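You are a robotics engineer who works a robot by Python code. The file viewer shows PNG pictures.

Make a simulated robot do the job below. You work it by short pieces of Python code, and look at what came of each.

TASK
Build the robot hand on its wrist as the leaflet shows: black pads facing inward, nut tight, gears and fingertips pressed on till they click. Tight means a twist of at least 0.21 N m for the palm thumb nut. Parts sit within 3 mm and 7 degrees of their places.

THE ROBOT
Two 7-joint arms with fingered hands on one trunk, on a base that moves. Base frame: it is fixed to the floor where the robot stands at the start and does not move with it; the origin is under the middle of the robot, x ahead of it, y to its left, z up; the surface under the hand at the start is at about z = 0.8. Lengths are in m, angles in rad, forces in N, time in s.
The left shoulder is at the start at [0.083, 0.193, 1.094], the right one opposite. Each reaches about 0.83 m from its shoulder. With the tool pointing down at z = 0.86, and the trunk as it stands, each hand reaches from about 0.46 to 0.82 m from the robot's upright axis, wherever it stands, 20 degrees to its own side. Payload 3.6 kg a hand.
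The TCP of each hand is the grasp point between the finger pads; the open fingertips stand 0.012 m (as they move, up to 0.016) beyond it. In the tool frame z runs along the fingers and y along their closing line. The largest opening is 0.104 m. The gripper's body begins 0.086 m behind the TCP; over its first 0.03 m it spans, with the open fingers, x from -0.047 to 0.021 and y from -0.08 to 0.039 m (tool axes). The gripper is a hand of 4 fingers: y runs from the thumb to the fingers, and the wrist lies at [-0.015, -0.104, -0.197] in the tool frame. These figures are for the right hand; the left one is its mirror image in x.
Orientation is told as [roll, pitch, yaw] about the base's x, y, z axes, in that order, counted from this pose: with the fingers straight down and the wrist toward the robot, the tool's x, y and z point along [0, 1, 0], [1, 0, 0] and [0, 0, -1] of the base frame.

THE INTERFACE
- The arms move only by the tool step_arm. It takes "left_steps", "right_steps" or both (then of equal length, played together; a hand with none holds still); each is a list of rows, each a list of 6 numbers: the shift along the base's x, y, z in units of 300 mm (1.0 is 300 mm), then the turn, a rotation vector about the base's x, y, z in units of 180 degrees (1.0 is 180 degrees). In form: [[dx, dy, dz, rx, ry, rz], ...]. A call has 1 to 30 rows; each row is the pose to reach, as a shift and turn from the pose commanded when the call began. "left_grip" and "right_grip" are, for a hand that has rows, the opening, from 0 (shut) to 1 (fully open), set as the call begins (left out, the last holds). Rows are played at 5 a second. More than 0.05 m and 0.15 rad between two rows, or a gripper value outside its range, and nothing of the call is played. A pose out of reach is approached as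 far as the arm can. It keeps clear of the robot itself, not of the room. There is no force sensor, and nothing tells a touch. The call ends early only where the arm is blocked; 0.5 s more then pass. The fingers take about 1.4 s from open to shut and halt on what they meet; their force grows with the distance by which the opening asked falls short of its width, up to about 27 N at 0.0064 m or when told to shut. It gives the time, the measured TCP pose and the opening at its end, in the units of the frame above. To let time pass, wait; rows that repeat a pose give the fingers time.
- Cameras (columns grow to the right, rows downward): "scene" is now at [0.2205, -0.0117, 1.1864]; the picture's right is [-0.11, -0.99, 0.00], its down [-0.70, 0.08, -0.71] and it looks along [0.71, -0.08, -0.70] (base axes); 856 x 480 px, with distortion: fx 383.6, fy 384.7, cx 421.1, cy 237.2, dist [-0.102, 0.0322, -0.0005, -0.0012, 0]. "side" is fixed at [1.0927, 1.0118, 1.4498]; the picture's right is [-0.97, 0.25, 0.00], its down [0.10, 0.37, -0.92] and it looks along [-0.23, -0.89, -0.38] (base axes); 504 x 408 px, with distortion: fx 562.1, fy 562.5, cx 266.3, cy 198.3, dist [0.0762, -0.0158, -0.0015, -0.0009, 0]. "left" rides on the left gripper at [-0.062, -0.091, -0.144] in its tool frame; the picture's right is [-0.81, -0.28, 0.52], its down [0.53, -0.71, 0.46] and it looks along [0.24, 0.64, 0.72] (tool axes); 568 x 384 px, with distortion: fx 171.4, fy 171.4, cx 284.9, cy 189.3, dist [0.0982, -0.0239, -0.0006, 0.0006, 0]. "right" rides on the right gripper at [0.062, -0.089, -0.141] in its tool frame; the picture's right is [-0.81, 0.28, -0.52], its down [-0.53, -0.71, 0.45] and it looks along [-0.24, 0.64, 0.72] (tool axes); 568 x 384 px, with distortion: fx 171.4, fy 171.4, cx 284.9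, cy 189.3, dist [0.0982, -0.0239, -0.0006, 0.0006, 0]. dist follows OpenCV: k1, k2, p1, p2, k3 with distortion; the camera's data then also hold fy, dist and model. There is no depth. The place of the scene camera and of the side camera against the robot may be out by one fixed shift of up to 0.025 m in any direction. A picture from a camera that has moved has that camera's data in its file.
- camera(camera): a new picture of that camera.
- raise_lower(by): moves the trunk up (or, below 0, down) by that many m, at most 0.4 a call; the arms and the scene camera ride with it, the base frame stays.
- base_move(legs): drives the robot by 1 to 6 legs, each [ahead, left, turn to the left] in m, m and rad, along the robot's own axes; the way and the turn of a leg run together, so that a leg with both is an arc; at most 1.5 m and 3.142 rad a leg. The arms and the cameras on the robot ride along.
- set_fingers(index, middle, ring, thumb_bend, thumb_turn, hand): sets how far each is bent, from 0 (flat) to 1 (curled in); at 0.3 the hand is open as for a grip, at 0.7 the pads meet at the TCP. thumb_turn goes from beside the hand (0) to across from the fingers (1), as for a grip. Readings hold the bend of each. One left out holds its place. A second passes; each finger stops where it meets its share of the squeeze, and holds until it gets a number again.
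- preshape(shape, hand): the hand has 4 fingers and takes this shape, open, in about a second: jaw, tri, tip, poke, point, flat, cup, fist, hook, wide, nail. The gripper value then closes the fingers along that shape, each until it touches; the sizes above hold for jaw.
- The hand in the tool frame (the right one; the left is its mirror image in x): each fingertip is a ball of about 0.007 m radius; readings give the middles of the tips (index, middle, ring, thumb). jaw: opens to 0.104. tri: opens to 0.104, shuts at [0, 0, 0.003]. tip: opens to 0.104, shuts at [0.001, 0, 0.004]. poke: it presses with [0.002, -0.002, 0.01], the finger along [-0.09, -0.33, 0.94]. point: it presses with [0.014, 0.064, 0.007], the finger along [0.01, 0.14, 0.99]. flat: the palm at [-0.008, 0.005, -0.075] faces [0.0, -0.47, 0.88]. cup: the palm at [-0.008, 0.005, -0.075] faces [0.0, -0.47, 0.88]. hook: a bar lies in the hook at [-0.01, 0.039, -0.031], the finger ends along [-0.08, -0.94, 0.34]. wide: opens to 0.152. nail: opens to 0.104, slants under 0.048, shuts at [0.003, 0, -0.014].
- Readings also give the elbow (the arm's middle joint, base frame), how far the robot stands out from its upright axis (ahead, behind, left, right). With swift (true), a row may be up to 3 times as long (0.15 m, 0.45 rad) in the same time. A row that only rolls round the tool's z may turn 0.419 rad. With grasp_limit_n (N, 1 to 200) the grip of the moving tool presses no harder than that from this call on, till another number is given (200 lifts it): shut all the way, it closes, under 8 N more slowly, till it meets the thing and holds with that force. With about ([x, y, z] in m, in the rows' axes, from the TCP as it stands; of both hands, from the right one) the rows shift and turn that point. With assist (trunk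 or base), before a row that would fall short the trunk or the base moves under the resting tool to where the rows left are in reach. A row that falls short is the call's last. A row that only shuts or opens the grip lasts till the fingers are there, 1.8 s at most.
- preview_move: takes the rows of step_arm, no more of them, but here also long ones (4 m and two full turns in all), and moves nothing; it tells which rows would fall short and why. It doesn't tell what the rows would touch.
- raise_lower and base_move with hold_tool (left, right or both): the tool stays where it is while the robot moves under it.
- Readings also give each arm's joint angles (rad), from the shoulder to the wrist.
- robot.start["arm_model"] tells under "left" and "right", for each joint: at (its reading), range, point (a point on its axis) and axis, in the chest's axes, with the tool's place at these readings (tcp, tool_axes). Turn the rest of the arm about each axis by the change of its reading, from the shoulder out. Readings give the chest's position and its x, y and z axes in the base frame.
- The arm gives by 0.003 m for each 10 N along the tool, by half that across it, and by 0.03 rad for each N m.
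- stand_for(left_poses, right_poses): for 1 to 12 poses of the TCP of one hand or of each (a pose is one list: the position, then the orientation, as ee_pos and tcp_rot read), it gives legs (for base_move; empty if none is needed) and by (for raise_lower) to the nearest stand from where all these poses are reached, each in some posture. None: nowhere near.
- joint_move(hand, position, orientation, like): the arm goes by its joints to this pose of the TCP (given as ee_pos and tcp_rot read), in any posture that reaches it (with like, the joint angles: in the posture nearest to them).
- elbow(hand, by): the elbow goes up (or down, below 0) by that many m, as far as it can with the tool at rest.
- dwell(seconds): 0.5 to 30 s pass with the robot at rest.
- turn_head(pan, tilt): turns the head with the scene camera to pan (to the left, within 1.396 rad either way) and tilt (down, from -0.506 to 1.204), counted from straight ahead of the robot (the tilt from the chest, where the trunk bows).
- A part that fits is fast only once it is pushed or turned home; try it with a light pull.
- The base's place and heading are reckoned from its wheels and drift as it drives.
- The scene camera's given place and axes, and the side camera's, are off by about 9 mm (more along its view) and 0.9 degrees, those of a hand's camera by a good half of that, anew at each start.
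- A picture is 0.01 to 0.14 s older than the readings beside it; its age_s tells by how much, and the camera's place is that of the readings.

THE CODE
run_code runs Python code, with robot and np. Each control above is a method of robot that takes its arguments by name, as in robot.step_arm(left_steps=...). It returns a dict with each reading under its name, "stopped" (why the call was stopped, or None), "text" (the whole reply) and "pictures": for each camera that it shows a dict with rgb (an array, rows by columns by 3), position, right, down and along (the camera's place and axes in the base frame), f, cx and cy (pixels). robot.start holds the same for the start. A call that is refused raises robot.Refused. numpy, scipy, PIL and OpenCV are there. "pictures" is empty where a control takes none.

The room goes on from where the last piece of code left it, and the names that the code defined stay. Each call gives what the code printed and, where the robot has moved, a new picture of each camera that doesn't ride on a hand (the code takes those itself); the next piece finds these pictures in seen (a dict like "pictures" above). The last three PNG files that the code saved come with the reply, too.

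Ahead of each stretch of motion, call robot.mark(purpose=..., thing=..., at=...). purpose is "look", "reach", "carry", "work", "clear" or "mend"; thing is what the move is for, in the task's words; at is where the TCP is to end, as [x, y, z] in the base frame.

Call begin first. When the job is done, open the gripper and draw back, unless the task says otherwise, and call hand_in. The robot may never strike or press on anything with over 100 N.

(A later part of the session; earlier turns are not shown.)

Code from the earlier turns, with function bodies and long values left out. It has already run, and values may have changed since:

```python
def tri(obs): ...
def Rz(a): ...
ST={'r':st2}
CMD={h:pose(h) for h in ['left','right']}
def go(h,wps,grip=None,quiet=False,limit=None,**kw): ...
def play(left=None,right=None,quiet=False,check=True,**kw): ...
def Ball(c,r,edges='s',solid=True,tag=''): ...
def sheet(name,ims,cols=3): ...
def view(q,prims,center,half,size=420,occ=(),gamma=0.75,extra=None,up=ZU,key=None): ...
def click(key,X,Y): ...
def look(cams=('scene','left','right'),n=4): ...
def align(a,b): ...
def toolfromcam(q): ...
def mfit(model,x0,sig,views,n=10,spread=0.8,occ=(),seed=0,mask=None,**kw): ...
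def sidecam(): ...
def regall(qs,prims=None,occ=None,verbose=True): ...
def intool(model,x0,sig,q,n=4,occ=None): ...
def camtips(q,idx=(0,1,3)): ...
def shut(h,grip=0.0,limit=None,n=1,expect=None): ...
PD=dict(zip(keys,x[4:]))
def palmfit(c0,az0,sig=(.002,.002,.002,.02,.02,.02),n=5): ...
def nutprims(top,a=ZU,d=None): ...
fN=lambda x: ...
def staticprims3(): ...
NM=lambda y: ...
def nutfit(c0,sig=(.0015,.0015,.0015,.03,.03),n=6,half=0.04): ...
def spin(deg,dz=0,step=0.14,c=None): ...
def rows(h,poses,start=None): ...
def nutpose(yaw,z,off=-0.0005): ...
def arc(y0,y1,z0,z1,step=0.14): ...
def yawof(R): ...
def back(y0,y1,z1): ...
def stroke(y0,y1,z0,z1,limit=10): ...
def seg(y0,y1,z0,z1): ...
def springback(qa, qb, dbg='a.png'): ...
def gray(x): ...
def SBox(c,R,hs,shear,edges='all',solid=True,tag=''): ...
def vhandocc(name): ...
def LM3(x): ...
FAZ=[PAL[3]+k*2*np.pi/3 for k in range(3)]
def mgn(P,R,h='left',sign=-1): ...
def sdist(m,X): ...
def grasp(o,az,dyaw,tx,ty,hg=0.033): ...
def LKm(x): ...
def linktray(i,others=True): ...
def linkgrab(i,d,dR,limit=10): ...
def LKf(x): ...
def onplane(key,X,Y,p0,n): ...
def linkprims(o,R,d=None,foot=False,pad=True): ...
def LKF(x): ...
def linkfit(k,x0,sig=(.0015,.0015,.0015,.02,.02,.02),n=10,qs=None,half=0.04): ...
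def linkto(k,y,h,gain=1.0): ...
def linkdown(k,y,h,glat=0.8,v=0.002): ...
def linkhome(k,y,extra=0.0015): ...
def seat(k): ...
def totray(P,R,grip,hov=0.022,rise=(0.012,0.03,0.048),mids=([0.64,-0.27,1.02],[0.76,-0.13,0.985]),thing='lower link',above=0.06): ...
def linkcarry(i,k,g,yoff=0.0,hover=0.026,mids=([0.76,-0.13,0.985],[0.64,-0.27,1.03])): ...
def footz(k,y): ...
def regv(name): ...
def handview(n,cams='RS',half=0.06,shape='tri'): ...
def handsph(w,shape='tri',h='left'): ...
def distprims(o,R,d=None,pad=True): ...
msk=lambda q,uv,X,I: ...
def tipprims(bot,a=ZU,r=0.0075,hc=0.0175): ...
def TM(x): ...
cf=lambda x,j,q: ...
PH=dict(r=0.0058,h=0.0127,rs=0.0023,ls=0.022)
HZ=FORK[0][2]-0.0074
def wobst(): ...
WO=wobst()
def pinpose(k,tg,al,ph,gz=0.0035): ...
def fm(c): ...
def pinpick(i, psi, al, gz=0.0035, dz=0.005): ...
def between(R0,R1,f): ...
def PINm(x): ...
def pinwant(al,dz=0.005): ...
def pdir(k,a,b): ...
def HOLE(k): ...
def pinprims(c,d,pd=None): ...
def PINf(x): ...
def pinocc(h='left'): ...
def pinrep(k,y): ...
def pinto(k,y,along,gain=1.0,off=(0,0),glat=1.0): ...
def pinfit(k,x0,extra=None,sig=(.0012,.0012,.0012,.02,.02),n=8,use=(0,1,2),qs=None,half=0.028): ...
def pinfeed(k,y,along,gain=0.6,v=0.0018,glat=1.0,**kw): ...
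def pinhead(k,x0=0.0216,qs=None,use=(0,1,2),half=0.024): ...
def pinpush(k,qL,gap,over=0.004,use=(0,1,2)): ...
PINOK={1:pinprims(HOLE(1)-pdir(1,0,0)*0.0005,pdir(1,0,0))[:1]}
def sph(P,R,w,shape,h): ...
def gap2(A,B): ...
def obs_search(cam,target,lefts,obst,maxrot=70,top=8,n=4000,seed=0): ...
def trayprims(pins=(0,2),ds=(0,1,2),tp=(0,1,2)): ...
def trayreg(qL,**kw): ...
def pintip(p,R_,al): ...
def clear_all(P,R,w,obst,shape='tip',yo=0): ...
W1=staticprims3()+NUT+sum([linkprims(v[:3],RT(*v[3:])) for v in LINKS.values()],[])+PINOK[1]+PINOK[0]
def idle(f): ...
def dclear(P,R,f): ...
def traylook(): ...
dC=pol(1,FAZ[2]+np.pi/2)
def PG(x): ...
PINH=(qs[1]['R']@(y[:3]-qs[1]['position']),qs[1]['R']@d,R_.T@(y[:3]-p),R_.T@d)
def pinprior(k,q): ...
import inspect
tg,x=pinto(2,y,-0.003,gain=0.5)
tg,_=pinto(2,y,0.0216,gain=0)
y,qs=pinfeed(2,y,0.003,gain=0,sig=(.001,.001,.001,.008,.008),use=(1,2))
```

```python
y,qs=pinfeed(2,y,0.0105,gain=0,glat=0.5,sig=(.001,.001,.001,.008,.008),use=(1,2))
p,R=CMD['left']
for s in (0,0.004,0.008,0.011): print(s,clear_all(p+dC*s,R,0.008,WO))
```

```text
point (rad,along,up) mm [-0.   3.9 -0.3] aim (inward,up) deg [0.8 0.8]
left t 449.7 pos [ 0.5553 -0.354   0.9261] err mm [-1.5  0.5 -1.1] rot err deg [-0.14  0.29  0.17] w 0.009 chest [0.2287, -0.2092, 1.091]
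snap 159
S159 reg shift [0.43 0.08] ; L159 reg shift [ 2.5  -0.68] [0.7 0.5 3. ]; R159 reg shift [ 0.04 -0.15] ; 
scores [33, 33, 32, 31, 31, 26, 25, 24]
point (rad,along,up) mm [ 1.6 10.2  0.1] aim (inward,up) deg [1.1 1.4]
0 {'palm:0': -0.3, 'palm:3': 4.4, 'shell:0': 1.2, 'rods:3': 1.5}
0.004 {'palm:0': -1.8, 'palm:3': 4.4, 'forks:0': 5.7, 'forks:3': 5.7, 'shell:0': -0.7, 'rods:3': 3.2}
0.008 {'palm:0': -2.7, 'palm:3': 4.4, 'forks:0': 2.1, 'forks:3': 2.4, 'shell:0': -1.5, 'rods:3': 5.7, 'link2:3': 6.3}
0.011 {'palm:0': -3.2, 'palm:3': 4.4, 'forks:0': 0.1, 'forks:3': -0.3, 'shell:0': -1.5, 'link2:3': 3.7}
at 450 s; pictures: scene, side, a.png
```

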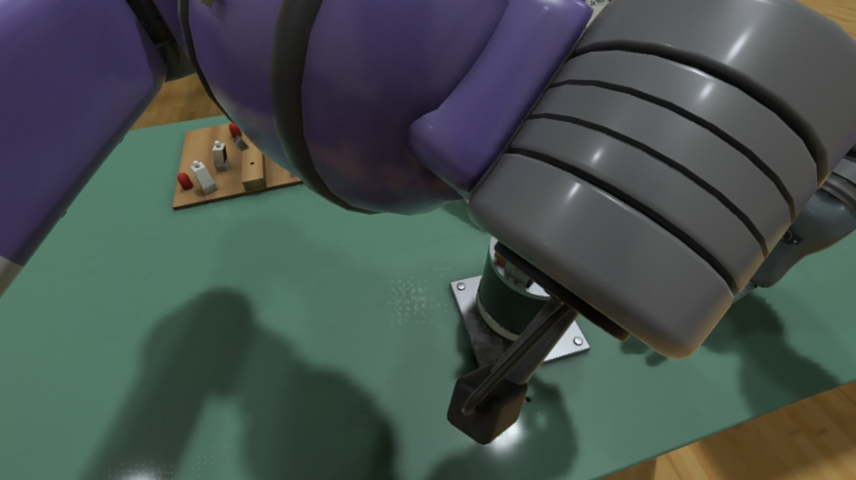

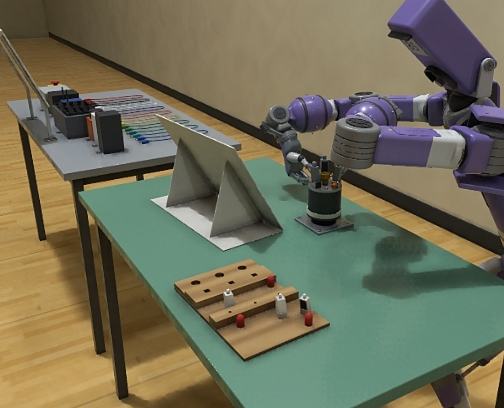

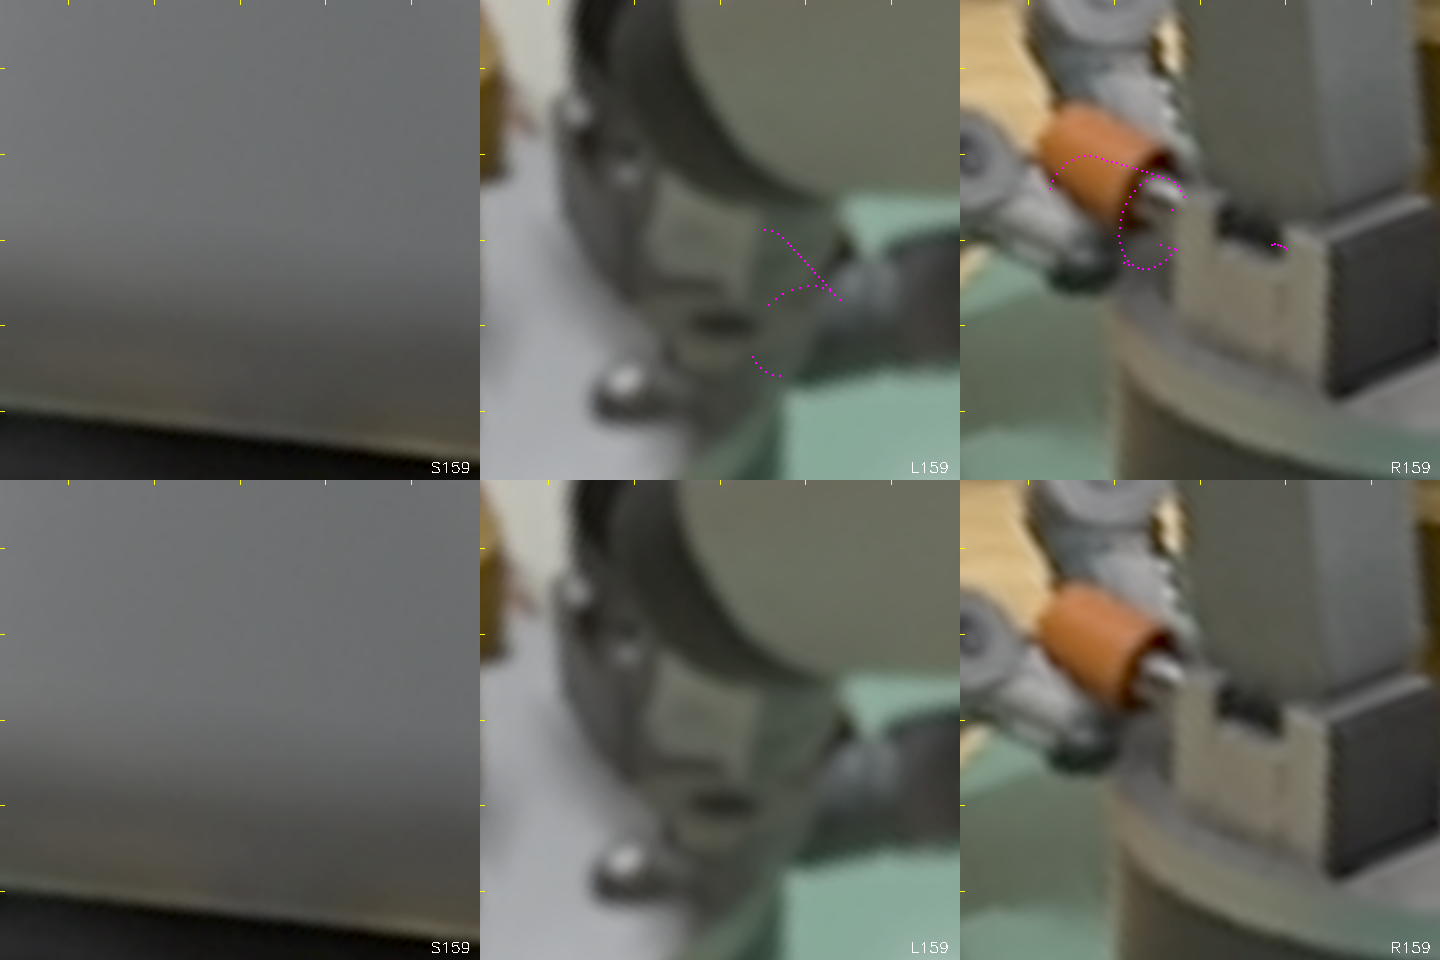

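```python
d=pdir(2,0,0)
cc=HOLE(2)-d*0.012
sheet('a.png',[view(qs[2],None,cc,0.03,size=720,gamma=0.7),view(qs[1],None,cc,0.035,size=720,gamma=0.7)])
print(PH,PD,HZ,ST['r']['text'][-1500:])
```

```text
{'r': 0.0056, 'h': 0.0127, 'rs': 0.0022, 'ls': 0.0216} {'R': 0.04595819485022443, 'th': 0.0058416147993225614, 'rh': 0.03391137849257688, 'hole': 0.0039214946144041085, 'rf': 0.03194878330504798, 'fr': 0.008981513864139243, 'ft': 0.011214876080636508, 'fh': 0.017420104851440285, 'pt': 0.005313308424208938, 'pr': 0.006135832165869719, 'wl': 0.004765966311485215} 0.9260201048514404 t: 449.7
left_ee_pos: [0.5553, -0.354, 0.9261]
left_tcp_rot: [0.678, 0.328, -1.812]
left_grip_width: 0.009
left_shape: tip
left_bend: [0.71, 1.0, 1.0, 0.65, 1.0]
left_fingertips: [[-0.002, 0.005, 0.0017], [0.008, -0.0013, -0.0589], [0.0251, -0.004, -0.0651], [-0.0016, -0.0059, 0.0008]]
left_joint angles: [2.285, 0.456, -1.539, 2.365, 1.038, -1.475, 0.215]
left_elbow: [0.6325, -0.0522, 1.1157]
right_ee_pos: [0.5864, -0.4687, 0.8912]
right_tcp_rot: [0.109, 1.408, -1.015]
right_grip_width: 0.0099
right_shape: jaw
right_bend: [0.66, 0.66, 0.66, 0.66, 1.0]
right_fingertips: [[0.0064, 0.0119, 0.0048], [-0.0109, 0.0117, 0.0041], [-0.026, 0.0137, -0.0005], [-0.0004, -0.0134, 0.0027]]
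right_joint angles: [2.018, 0.593, -1.482, 1.108, -0.951, 1.759, -1.866]
right_elbow: [0.3616, -0.6374, 1.0408]
left joints allow a turn about the tool's z of: [3.665, -0.873]
trunk travel left (down, up): [-0.311, 0.225]
robot x, y, heading: [0.1675, -0.1783, -0.412]
stands out: [0.681, 0.283, 0.364, 0.41]
chest position: [0.2287, -0.2092, 1.091]
chest axes: [[0.7622, -0.331, -0.5563], [0.3985, 0.9172, 0.0001], [0.5102, -0.2218, 0.831]]
head pan, tilt: [0.449, 0.85]
at 450 s; pictures: none, as the robot has not moved
```

View a.png

```text
The path a.png is not an absolute path, it should start with `/`. Maybe you meant /a.png?
```

```python
qsX=qs
sheet('b.png',[view(qs[2],None,cc,0.03,size=720,gamma=0.7),view(qs[1],None,cc,0.035,size=720,gamma=0.7)])
import os;print(os.getcwd())
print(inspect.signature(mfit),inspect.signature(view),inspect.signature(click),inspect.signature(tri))
```

```text
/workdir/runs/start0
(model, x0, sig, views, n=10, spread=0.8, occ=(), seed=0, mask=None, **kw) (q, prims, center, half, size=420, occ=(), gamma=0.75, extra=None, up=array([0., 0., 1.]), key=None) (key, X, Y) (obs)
at 450 s; pictures: none, as the robot has not moved
```

View /workdir/runs/start0/b.png

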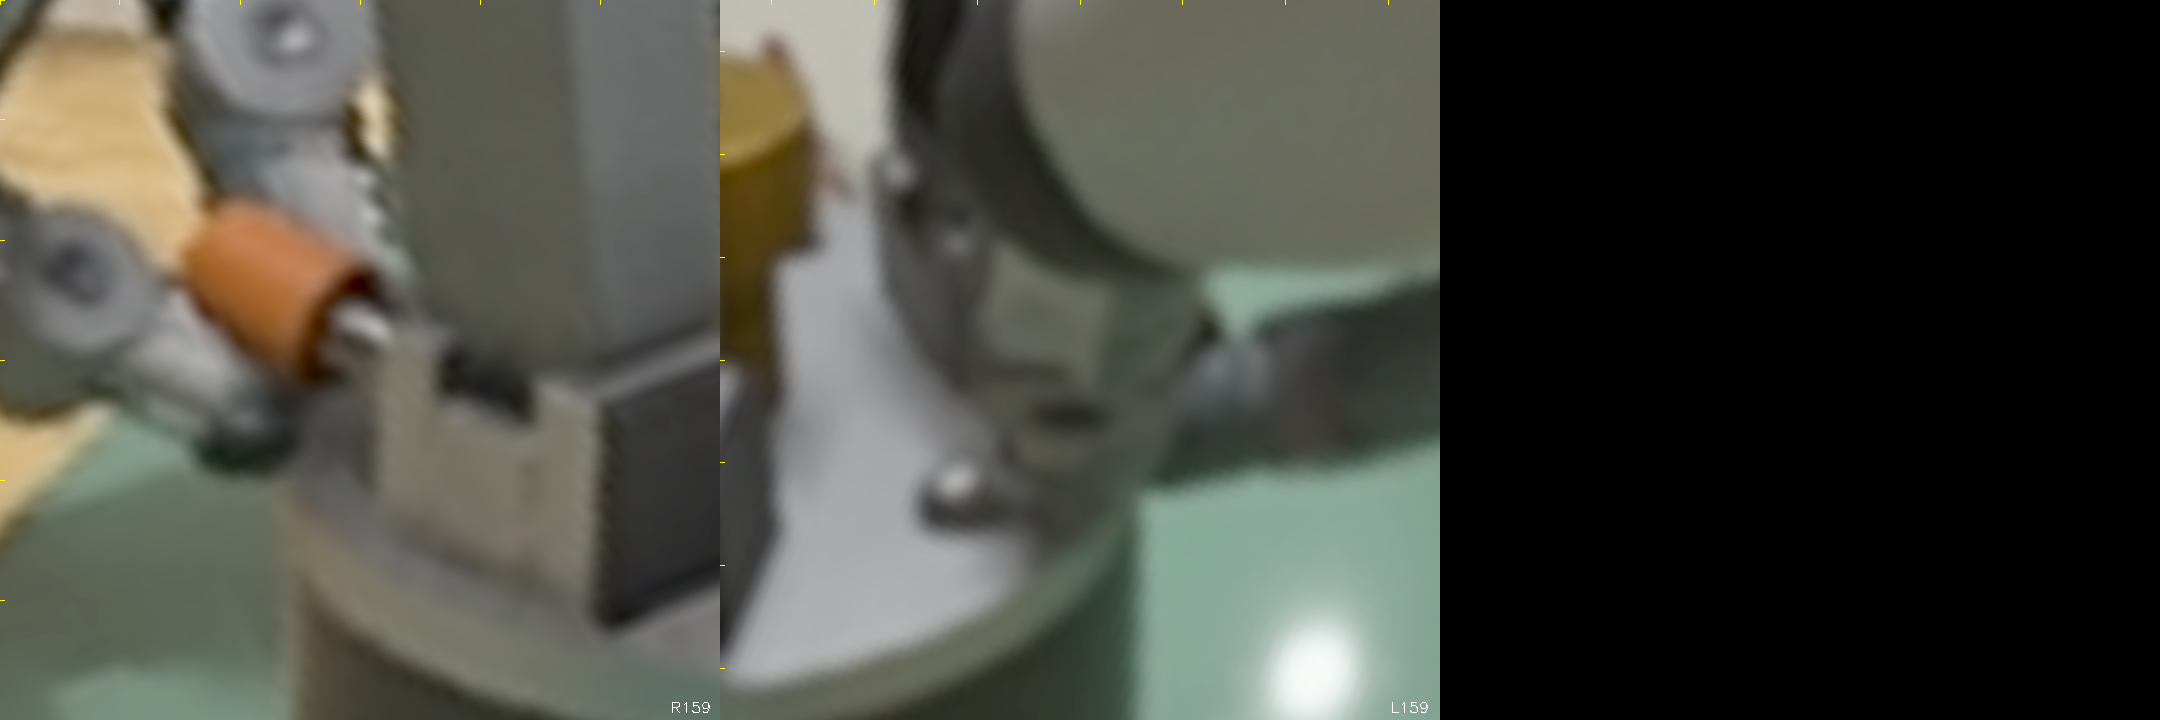

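```python
def pinpiv(x,k=2):
    d=pdir(k,x[1],x[2]);e=HOLE(k)+Rz(FAZ[k])@[x[3],0,x[4]]
    return pinprims(e-d*(PH['ls']-x[0]),d)
res=[]
for b in (-0.15,-0.25,-0.35):
  for s in (0.003,0.007):
    yy,sd=mfit(pinpiv,[s,0,b,0,0.0005],[.003,.15,.1,.0007,.0007],[qs[2]],n=5,occ=W1,ws=(3,2,1.3))
    print((yy[[0,3,4]]*1000).round(1),np.degrees(yy[1:3]).round(1));res.append(yy)
sc=sidecam() if callable(globals().get('sidecam')) and len(inspect.signature(sidecam).parameters)==0 else None
sheet('b.png',[view(qs[2],pinpiv(r),cc,0.025,size=480,gamma=0.7,occ=W1) for r in res])
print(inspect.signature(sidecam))
```

```text
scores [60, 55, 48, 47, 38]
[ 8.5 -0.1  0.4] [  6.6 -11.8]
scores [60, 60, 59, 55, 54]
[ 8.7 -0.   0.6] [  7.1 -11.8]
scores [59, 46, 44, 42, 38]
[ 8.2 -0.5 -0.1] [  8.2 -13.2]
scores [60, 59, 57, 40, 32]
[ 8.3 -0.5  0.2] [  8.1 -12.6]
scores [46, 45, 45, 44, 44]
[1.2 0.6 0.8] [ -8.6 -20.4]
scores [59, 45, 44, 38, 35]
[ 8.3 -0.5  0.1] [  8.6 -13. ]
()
at 450 s; pictures: b.png
```

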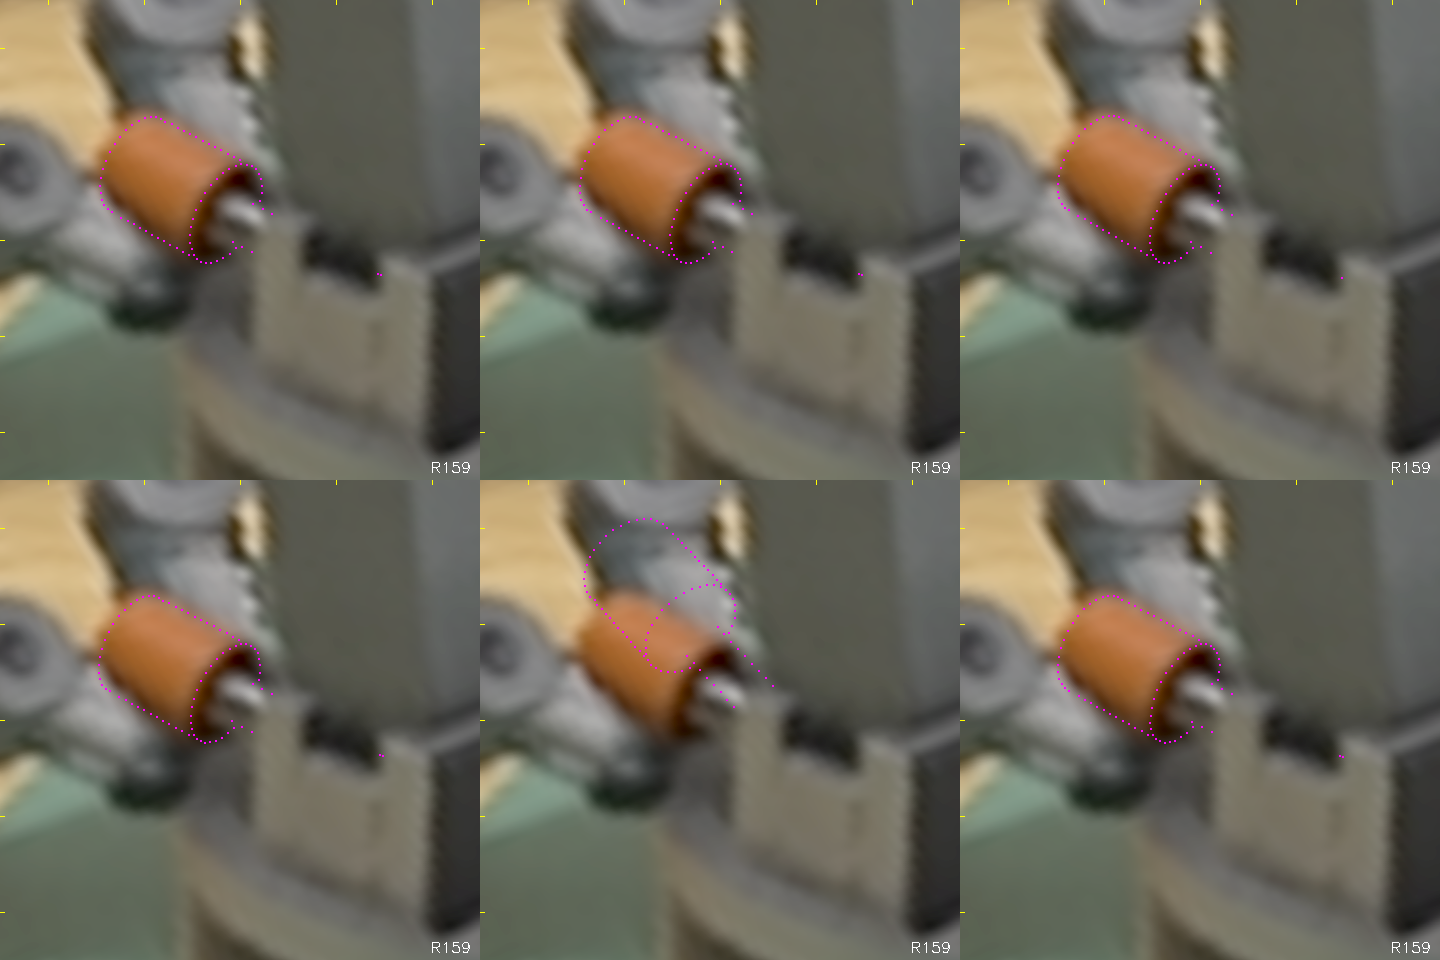

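```python
p,R=CMD['left']
x=res[0];dd=pdir(2,x[1],x[2]);hc=HOLE(2)-dd*(PH['ls']-x[0]+PH['h']/2)
print('head centre in tool',(R.T@(hc-p)*1000).round(1))
hl=HOLE(2)-dC*(PH['ls']-0.0085+PH['h']/2);print('level head centre in tool',(R.T@(hl-p)*1000).round(1))
nT=np.cross([0,1,0],R.T@dC);print(nT,R.T@dC)
print(PINH, PINOK if not callable(PINOK) else '')
a=handsph(0.008,'tip');print((a[(a[:,4]==0)|(a[:,4]==3)][:,:4]*1000).round(1))
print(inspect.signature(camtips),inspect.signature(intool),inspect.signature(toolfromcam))
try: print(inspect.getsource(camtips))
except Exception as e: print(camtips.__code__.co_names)
```

```text
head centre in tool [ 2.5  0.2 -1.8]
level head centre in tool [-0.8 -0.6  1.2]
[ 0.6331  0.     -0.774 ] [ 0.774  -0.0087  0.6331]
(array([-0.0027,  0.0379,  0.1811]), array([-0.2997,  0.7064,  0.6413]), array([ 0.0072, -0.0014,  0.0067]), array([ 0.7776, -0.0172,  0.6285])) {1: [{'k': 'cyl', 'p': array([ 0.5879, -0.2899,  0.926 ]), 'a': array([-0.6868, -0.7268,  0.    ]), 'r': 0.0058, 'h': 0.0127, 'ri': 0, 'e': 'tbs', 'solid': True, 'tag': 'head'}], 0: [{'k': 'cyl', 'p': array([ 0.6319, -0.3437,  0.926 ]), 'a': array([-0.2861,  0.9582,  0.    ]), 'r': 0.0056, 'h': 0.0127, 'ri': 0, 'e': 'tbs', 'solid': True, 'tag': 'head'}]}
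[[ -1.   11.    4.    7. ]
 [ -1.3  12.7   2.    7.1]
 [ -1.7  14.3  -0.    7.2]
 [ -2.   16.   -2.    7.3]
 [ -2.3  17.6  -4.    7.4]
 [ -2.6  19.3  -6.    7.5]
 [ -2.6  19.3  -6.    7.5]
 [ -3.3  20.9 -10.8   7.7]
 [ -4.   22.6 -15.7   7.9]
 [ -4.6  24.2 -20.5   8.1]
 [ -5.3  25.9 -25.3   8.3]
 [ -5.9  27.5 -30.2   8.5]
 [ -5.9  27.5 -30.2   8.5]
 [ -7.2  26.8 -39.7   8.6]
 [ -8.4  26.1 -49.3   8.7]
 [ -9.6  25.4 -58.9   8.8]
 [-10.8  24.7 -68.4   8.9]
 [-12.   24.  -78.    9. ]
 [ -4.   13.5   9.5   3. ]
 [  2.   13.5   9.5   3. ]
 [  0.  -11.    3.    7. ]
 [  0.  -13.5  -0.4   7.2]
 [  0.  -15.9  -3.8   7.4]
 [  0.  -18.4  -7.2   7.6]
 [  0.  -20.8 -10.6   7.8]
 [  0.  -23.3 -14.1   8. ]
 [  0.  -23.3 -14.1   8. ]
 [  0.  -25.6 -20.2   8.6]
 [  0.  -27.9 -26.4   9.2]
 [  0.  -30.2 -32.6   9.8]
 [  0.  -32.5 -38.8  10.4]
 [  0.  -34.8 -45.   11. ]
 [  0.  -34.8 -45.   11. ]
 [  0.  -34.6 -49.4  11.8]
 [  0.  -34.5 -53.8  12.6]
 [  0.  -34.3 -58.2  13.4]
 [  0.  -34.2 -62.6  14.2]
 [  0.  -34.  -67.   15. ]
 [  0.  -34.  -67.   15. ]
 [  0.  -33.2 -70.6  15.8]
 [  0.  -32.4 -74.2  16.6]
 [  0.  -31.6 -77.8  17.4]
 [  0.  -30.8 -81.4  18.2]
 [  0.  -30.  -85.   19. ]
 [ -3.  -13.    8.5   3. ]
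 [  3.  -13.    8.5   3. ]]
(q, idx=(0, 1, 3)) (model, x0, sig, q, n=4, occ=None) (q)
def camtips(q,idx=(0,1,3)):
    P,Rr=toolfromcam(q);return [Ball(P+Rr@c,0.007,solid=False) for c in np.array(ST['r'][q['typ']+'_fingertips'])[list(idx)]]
at 450 s; pictures: none, as the robot has not moved
```

```python
p,R=CMD['left'];nW=R@nT;print(nW)
pn=p-dC*0.002+nW*0.002
for w in (0.013,): print(clear_all(p,R,w,WO),clear_all(pn,R,w,WO))
robot.mark(purpose='mend',thing='grip the third pin anew at the middle of its head',at=[float(v) for v in pn])
play(left=[(p,R),(p+(pn-p)*0.5,R),(pn,R)],left_grip=0.125)
qs=regall(look(n=6))
print(ST['r']['left_fingertips'],ST['r']['left_grip_width'])
res=[]
for b in (-0.15,0,0.15):
    yy,sd=mfit(pinpiv,[0.008,0,b,0,0],[.003,.1,.1,.0006,.0006],qs[1:],n=6,occ=W1+pinocc(),ws=(3,2,1.3))
    print((yy[[0,3,4]]*1000).round(1),np.degrees(yy[1:3]).round(1));res.append(yy)
sheet('a.png',[view(qs[2],pinpiv(r),cc,0.025,size=480,gamma=0.7,occ=W1) for r in res]+[view(qs[1],pinpiv(r),cc,0.025,size=480,gamma=0.7,occ=W1) for r in res])
```

```text
[-0.0753 -0.3167  0.9455]
{'palm:0': 1.0, 'palm:3': 5.2, 'shell:0': 2.6, 'rods:3': 2.3} {'palm:0': 3.3, 'shell:0': 5.0, 'rods:3': 3.9}
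left t 451.1 pos [ 0.5549 -0.355   0.9287] err mm [ 0.2 -0.3 -0.4] rot err deg [-0.22  0.2   0.13] w 0.0131 chest [0.229, -0.2092, 1.091]
snap 160
S160 reg shift [ 0.88 -0.73] ; L160 reg shift [0.48 0.02] [0.2 1.6 1.2]; R160 reg shift [-0.23 -0.09] ; 
[[-0.0008, 0.0091, 0.0034], [0.0076, -0.0028, -0.0568], [0.0245, -0.005, -0.0638], [-0.0023, -0.0094, 0.0009]] 0.0131
scores [74, 74, 74, 73, 73, 61]
[8.3 0.  0.4] [  8.1 -11.3]
scores [74, 74, 61, 61, 61, 49]
[ 7.9 -0.3 -0.2] [  8.4 -12.6]
scores [61, 53, 52, 51, 44, 44]
[ 7.2 -0.4 -0.7] [  4.6 -11.4]
at 451 s; pictures: scene, side, a.png
```

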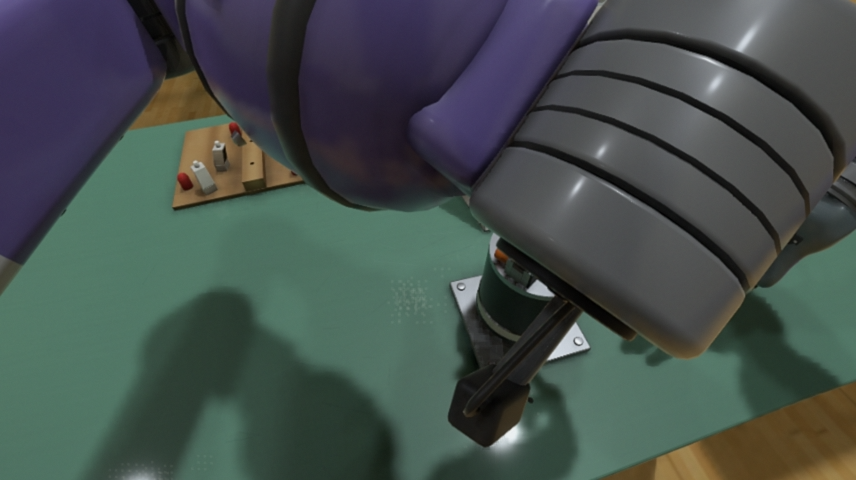

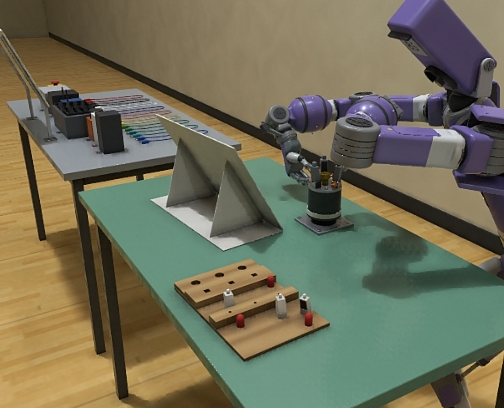

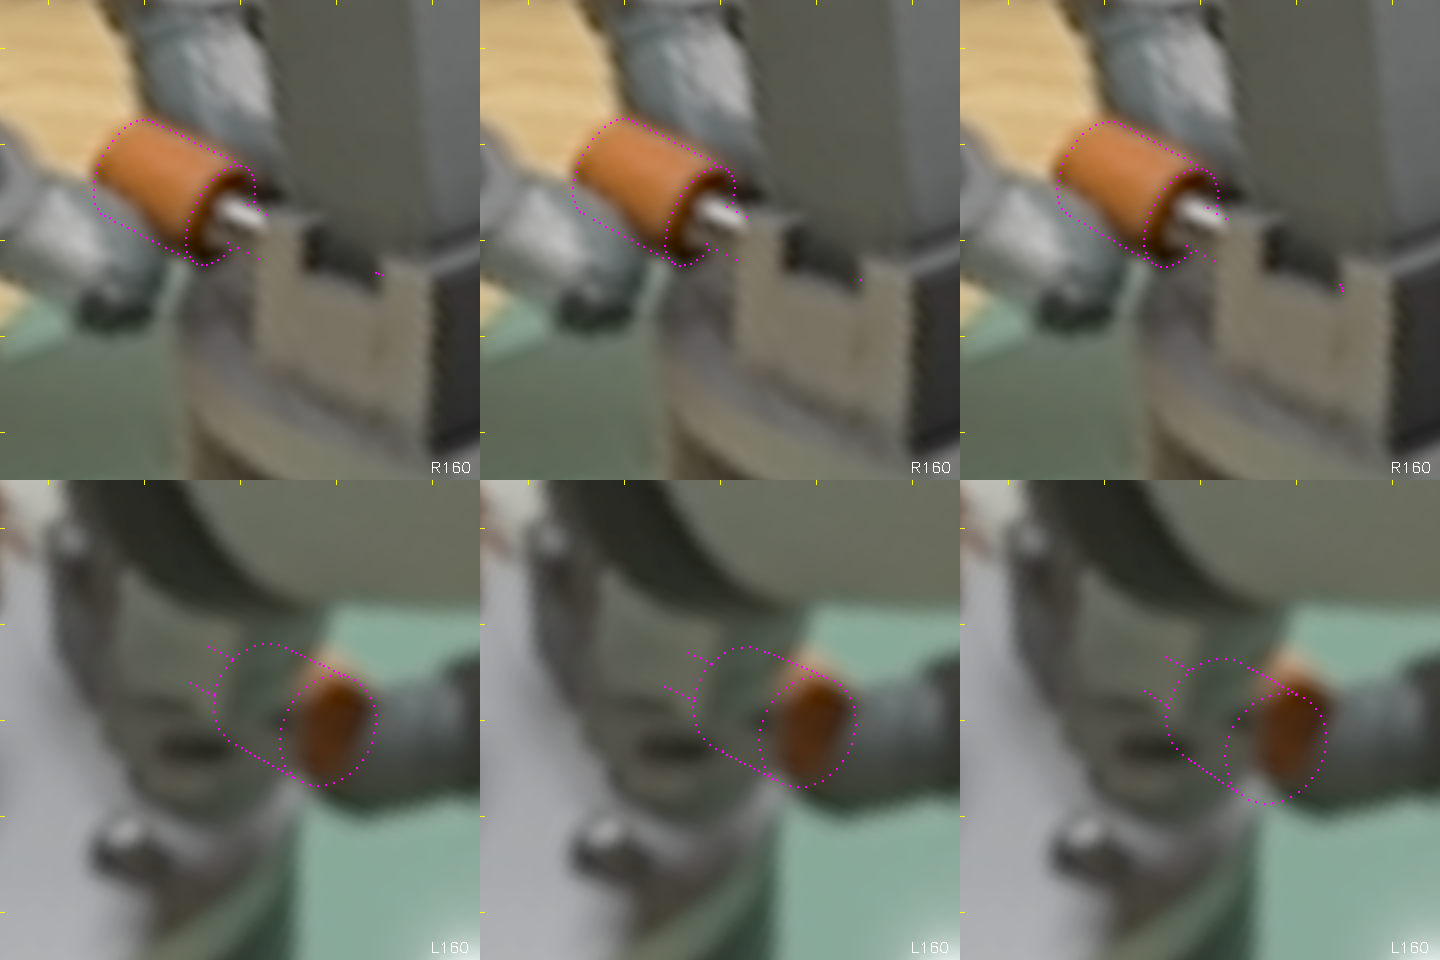

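```python
r=robot.camera(camera='right');print(r['text'][:700])
qs=regall(look(n=6))
x=res[0];dd=pdir(2,x[1],x[2]);hc=HOLE(2)-dd*(PH['ls']-x[0]+PH['h']/2)
p,R=CMD['left'];print('head centre in tool',(R.T@(hc-p)*1000).round(1))
ft=np.array(r['left_fingertips'])
balls=[Ball(p+R@c,0.007,solid=False) for c in ft[[0,3]]]
sheet('a.png',[view(qs[2],pinpiv(x)+balls,cc,0.04,size=720,gamma=0.7),view(qs[1],pinpiv(x)+balls,cc,0.04,size=720,gamma=0.7)])
```

```text
taken
snap 161
S161 reg shift [ 0.91 -0.72] ; L161 reg shift [0.48 0.02] [0.2 1.6 1.2]; R161 reg shift [-0.24 -0.08] ; 
head centre in tool [2.7 0.8 0.8]
Traceback (most recent call last):
  File "code216", line 5, in <module>
    ft=np.array(r['left_fingertips'])
                ~^^^^^^^^^^^^^^^^^^^
KeyError: 'left_fingertips'
at 451 s; pictures: none, as the robot has not moved
```

```python
r=ST['r'];print(r['left_bend'],r['left_fingertips'],r['left_grip_width'])
ft=np.array(r['left_fingertips'])
balls=[Ball(p+R@c,0.007,solid=False) for c in ft[[0,3]]]
sheet('a.png',[view(qs[2],pinpiv(x)+balls,cc,0.04,size=720,gamma=0.7),view(qs[1],pinpiv(x)+balls,cc,0.04,size=720,gamma=0.7)])
```

```text
[0.69, 1.0, 1.0, 0.65, 1.0] [[-0.0008, 0.0091, 0.0034], [0.0076, -0.0028, -0.0568], [0.0245, -0.005, -0.0638], [-0.0023, -0.0094, 0.0009]] 0.0131
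at 451 s; pictures: none, as the robot has not moved
```

View /workdir/runs/start0/a.png

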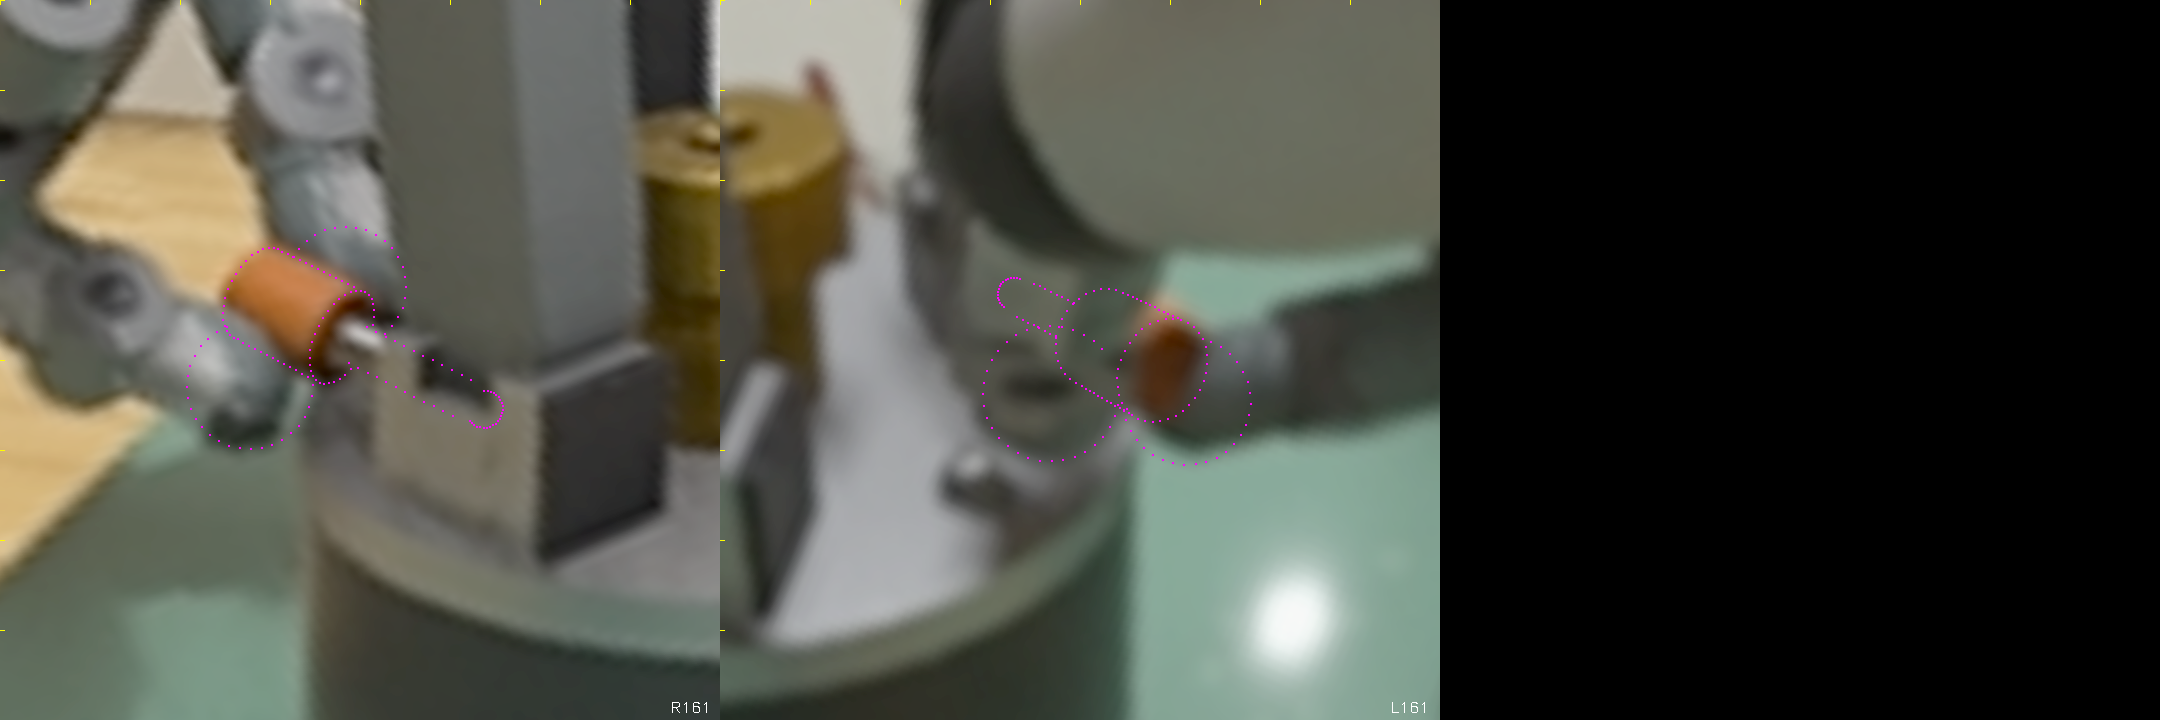

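```python
p,R=CMD['left'];print(clear_all(p,R,0.017,WO))
play(left=[(p,R)],left_grip=0.19)
qs=regall(look(n=6))
print(ST['r']['left_fingertips'],ST['r']['left_grip_width'])
res=[]
for b in (-0.15,0,0.15):
    yy,sd=mfit(pinpiv,[0.008,0.03,b,0,0],[.002,.1,.1,.0005,.0005],qs[1:],n=6,occ=W1+camtips(qs[1],(0,3)),ws=(3,2,1.3))
    print((yy[[0,3,4]]*1000).round(1),np.degrees(yy[1:3]).round(1));res.append(yy)
sheet('a.png',[view(qs[2],pinpiv(r),cc,0.025,size=480,gamma=0.7,occ=W1) for r in res]+[view(qs[1],pinpiv(r),cc,0.025,size=480,gamma=0.7,occ=W1) for r in res])
```

```text
{'palm:0': 4.4, 'shell:0': 5.7, 'rods:3': 4.9}
left t 452.0 pos [ 0.555  -0.3552  0.9292] err mm [ 0.3 -0.5  0.1] rot err deg [-0.22  0.2   0.13] w 0.0185 chest [0.2289, -0.2092, 1.091]
snap 162
S162 reg shift [ 0.95 -0.81] ; L162 reg shift [ 0.42 -0.02] [0.2 1.6 1. ]; R162 reg shift [-0.26 -0.05] ; 
[[-0.0002, 0.0172, 0.0045], [0.0086, -0.0039, -0.0489], [0.0253, -0.0067, -0.0557], [0.0009, -0.0186, 0.0028]] 0.0185
scores [88, 74, 50, 49, 44, 44]
[ 9.   0.3 -0.9] [3.4 5.6]
scores [115, 110, 78, 71, 71, 45]
[ 8.9  0.8 -0.2] [-0.   8.7]
scores [123, 121, 118, 118, 112, 71]
[9.  1.2 0.1] [-1.   9.6]
at 452 s; pictures: scene, side, a.png
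```

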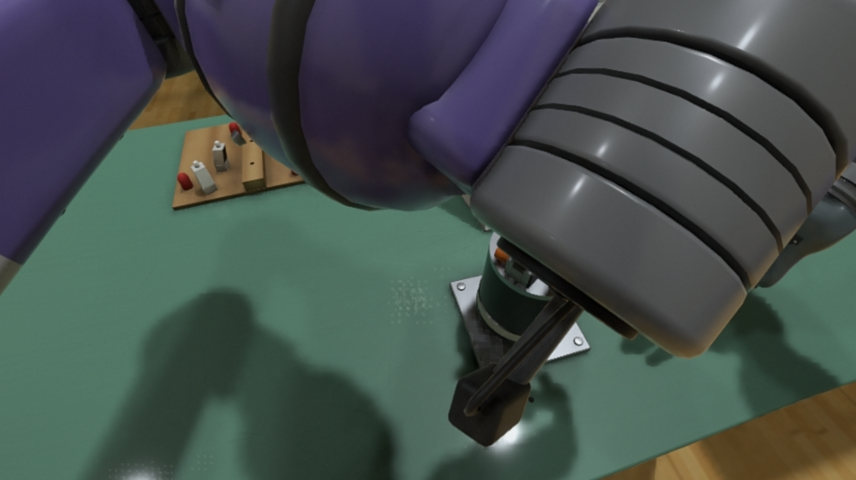

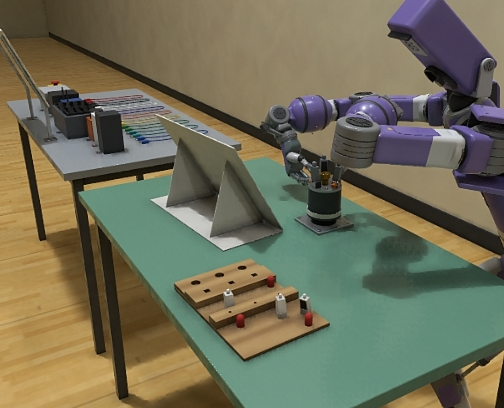

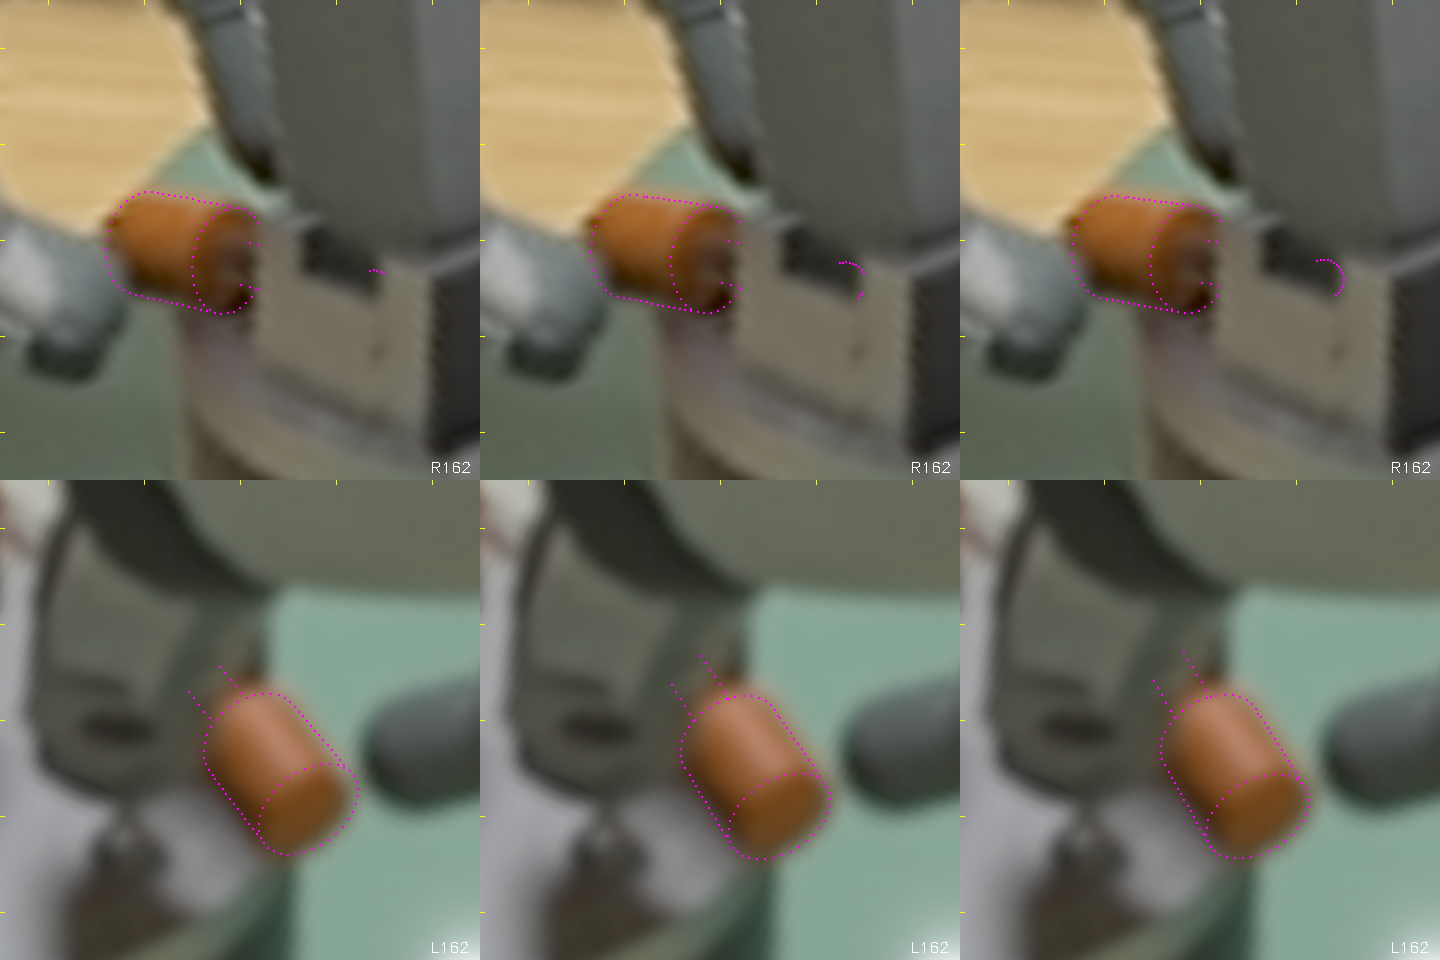

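```python
x=res[2];dd=pdir(2,x[1],x[2]);e=HOLE(2)+Rz(FAZ[2])@[x[3],0,x[4]];hc=e-dd*(PH['ls']-x[0]+PH['h']/2)
p,R=CMD['left'];print('head centre',hc,'in tool by cmd',(R.T@(hc-p)*1000).round(1))
Pc,Rc=toolfromcam(qs[1]);print('by cam',(Rc.T@(hc-Pc)*1000).round(1),'tool by cam - cmd',((Pc-p)*1000).round(1))
# in camera frame compared with PINH
q=qs[1];hcam=q['R']@(hc-q['position']);h0=PINH[0]-PINH[1]*PH['h']/2
print('cam frame now',hcam,'then',h0,'diff in tool',(R.T@(q['R'].T@(hcam-h0))*1000).round(1))
```

```text
head centre [ 0.5577 -0.3546  0.923 ] in tool by cmd [-1.6  1.2  6.6]
by cam [-2.7  2.5  9. ] tool by cam - cmd [-0.5  0.6  3. ]
cam frame now [0.0042 0.0327 0.1811] then [-0.0008  0.0334  0.177 ] diff in tool [-3.4  1.9  5.2]
at 452 s; pictures: none, as the robot has not moved
```

```python
p,R=CMD['left'];pg=p-nW*0.0029+R[:,1]*0.0008
print(clear_all(pg,R,0.0185,WO),clear_all(pg,R,0.008,WO))
# what the levelled grip would look like, turning with the pin
for f in (0,0.5,1):
    Ra=between(np.eye(3),align(dd,dC),f)
    hl=HOLE(2)-dC*(PH['ls']-x[0]+PH['h']/2);Pn=hl+Ra@(pg-hc);Rn=Ra@R
    print(f,mgn(Pn,Rn),[clear_all(Pn+dC*s,Rn,0.008,WO) for s in (0,0.0126)])
play(left=[(p+(pg-p)*0.6,R),(pg,R)])
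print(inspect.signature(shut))
q1=regall(look(n=6))[1]
yy,sd=mfit(pinpiv,x,[.0005,.02,.02,.0003,.0003],[q1],n=4,occ=W1+camtips(q1,(0,3)),ws=(2,1.3))
d2=pdir(2,yy[1],yy[2]);h2=HOLE(2)+Rz(FAZ[2])@[yy[3],0,yy[4]]-d2*(PH['ls']-yy[0]+PH['h']/2)
t=R.T@(q1['R'].T@(q1['R']@(h2-q1['position'])-h0))+[0.0023,-0.0014,0.0027];print('head in tool',(t*1000).round(1),'n',round((t-[-0.0007,0,0.0037])@nT*1000,1))
sheet('a.png',[view(q1,pinpiv(yy),cc,0.025,size=480,gamma=0.7,occ=W1)])
```

```text
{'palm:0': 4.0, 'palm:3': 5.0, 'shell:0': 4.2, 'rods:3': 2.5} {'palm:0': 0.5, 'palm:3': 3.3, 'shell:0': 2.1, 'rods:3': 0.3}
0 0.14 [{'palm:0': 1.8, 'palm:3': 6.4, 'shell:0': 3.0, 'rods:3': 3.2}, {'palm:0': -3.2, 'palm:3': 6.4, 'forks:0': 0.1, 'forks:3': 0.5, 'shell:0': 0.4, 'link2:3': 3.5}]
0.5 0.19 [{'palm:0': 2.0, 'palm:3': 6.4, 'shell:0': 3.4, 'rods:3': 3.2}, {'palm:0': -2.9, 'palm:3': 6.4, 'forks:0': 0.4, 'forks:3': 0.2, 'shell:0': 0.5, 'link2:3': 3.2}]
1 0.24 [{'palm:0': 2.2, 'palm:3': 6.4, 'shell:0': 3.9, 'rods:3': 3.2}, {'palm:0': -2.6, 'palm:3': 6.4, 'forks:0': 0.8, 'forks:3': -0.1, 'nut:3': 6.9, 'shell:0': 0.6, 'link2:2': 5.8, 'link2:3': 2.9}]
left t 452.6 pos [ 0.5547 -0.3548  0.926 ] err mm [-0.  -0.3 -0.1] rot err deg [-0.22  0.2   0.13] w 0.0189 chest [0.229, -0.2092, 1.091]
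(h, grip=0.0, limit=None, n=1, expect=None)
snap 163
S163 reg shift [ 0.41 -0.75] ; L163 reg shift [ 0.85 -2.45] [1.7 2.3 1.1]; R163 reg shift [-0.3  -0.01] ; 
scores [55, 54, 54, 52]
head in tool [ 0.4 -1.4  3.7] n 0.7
at 453 s; pictures: scene, side, a.png
```

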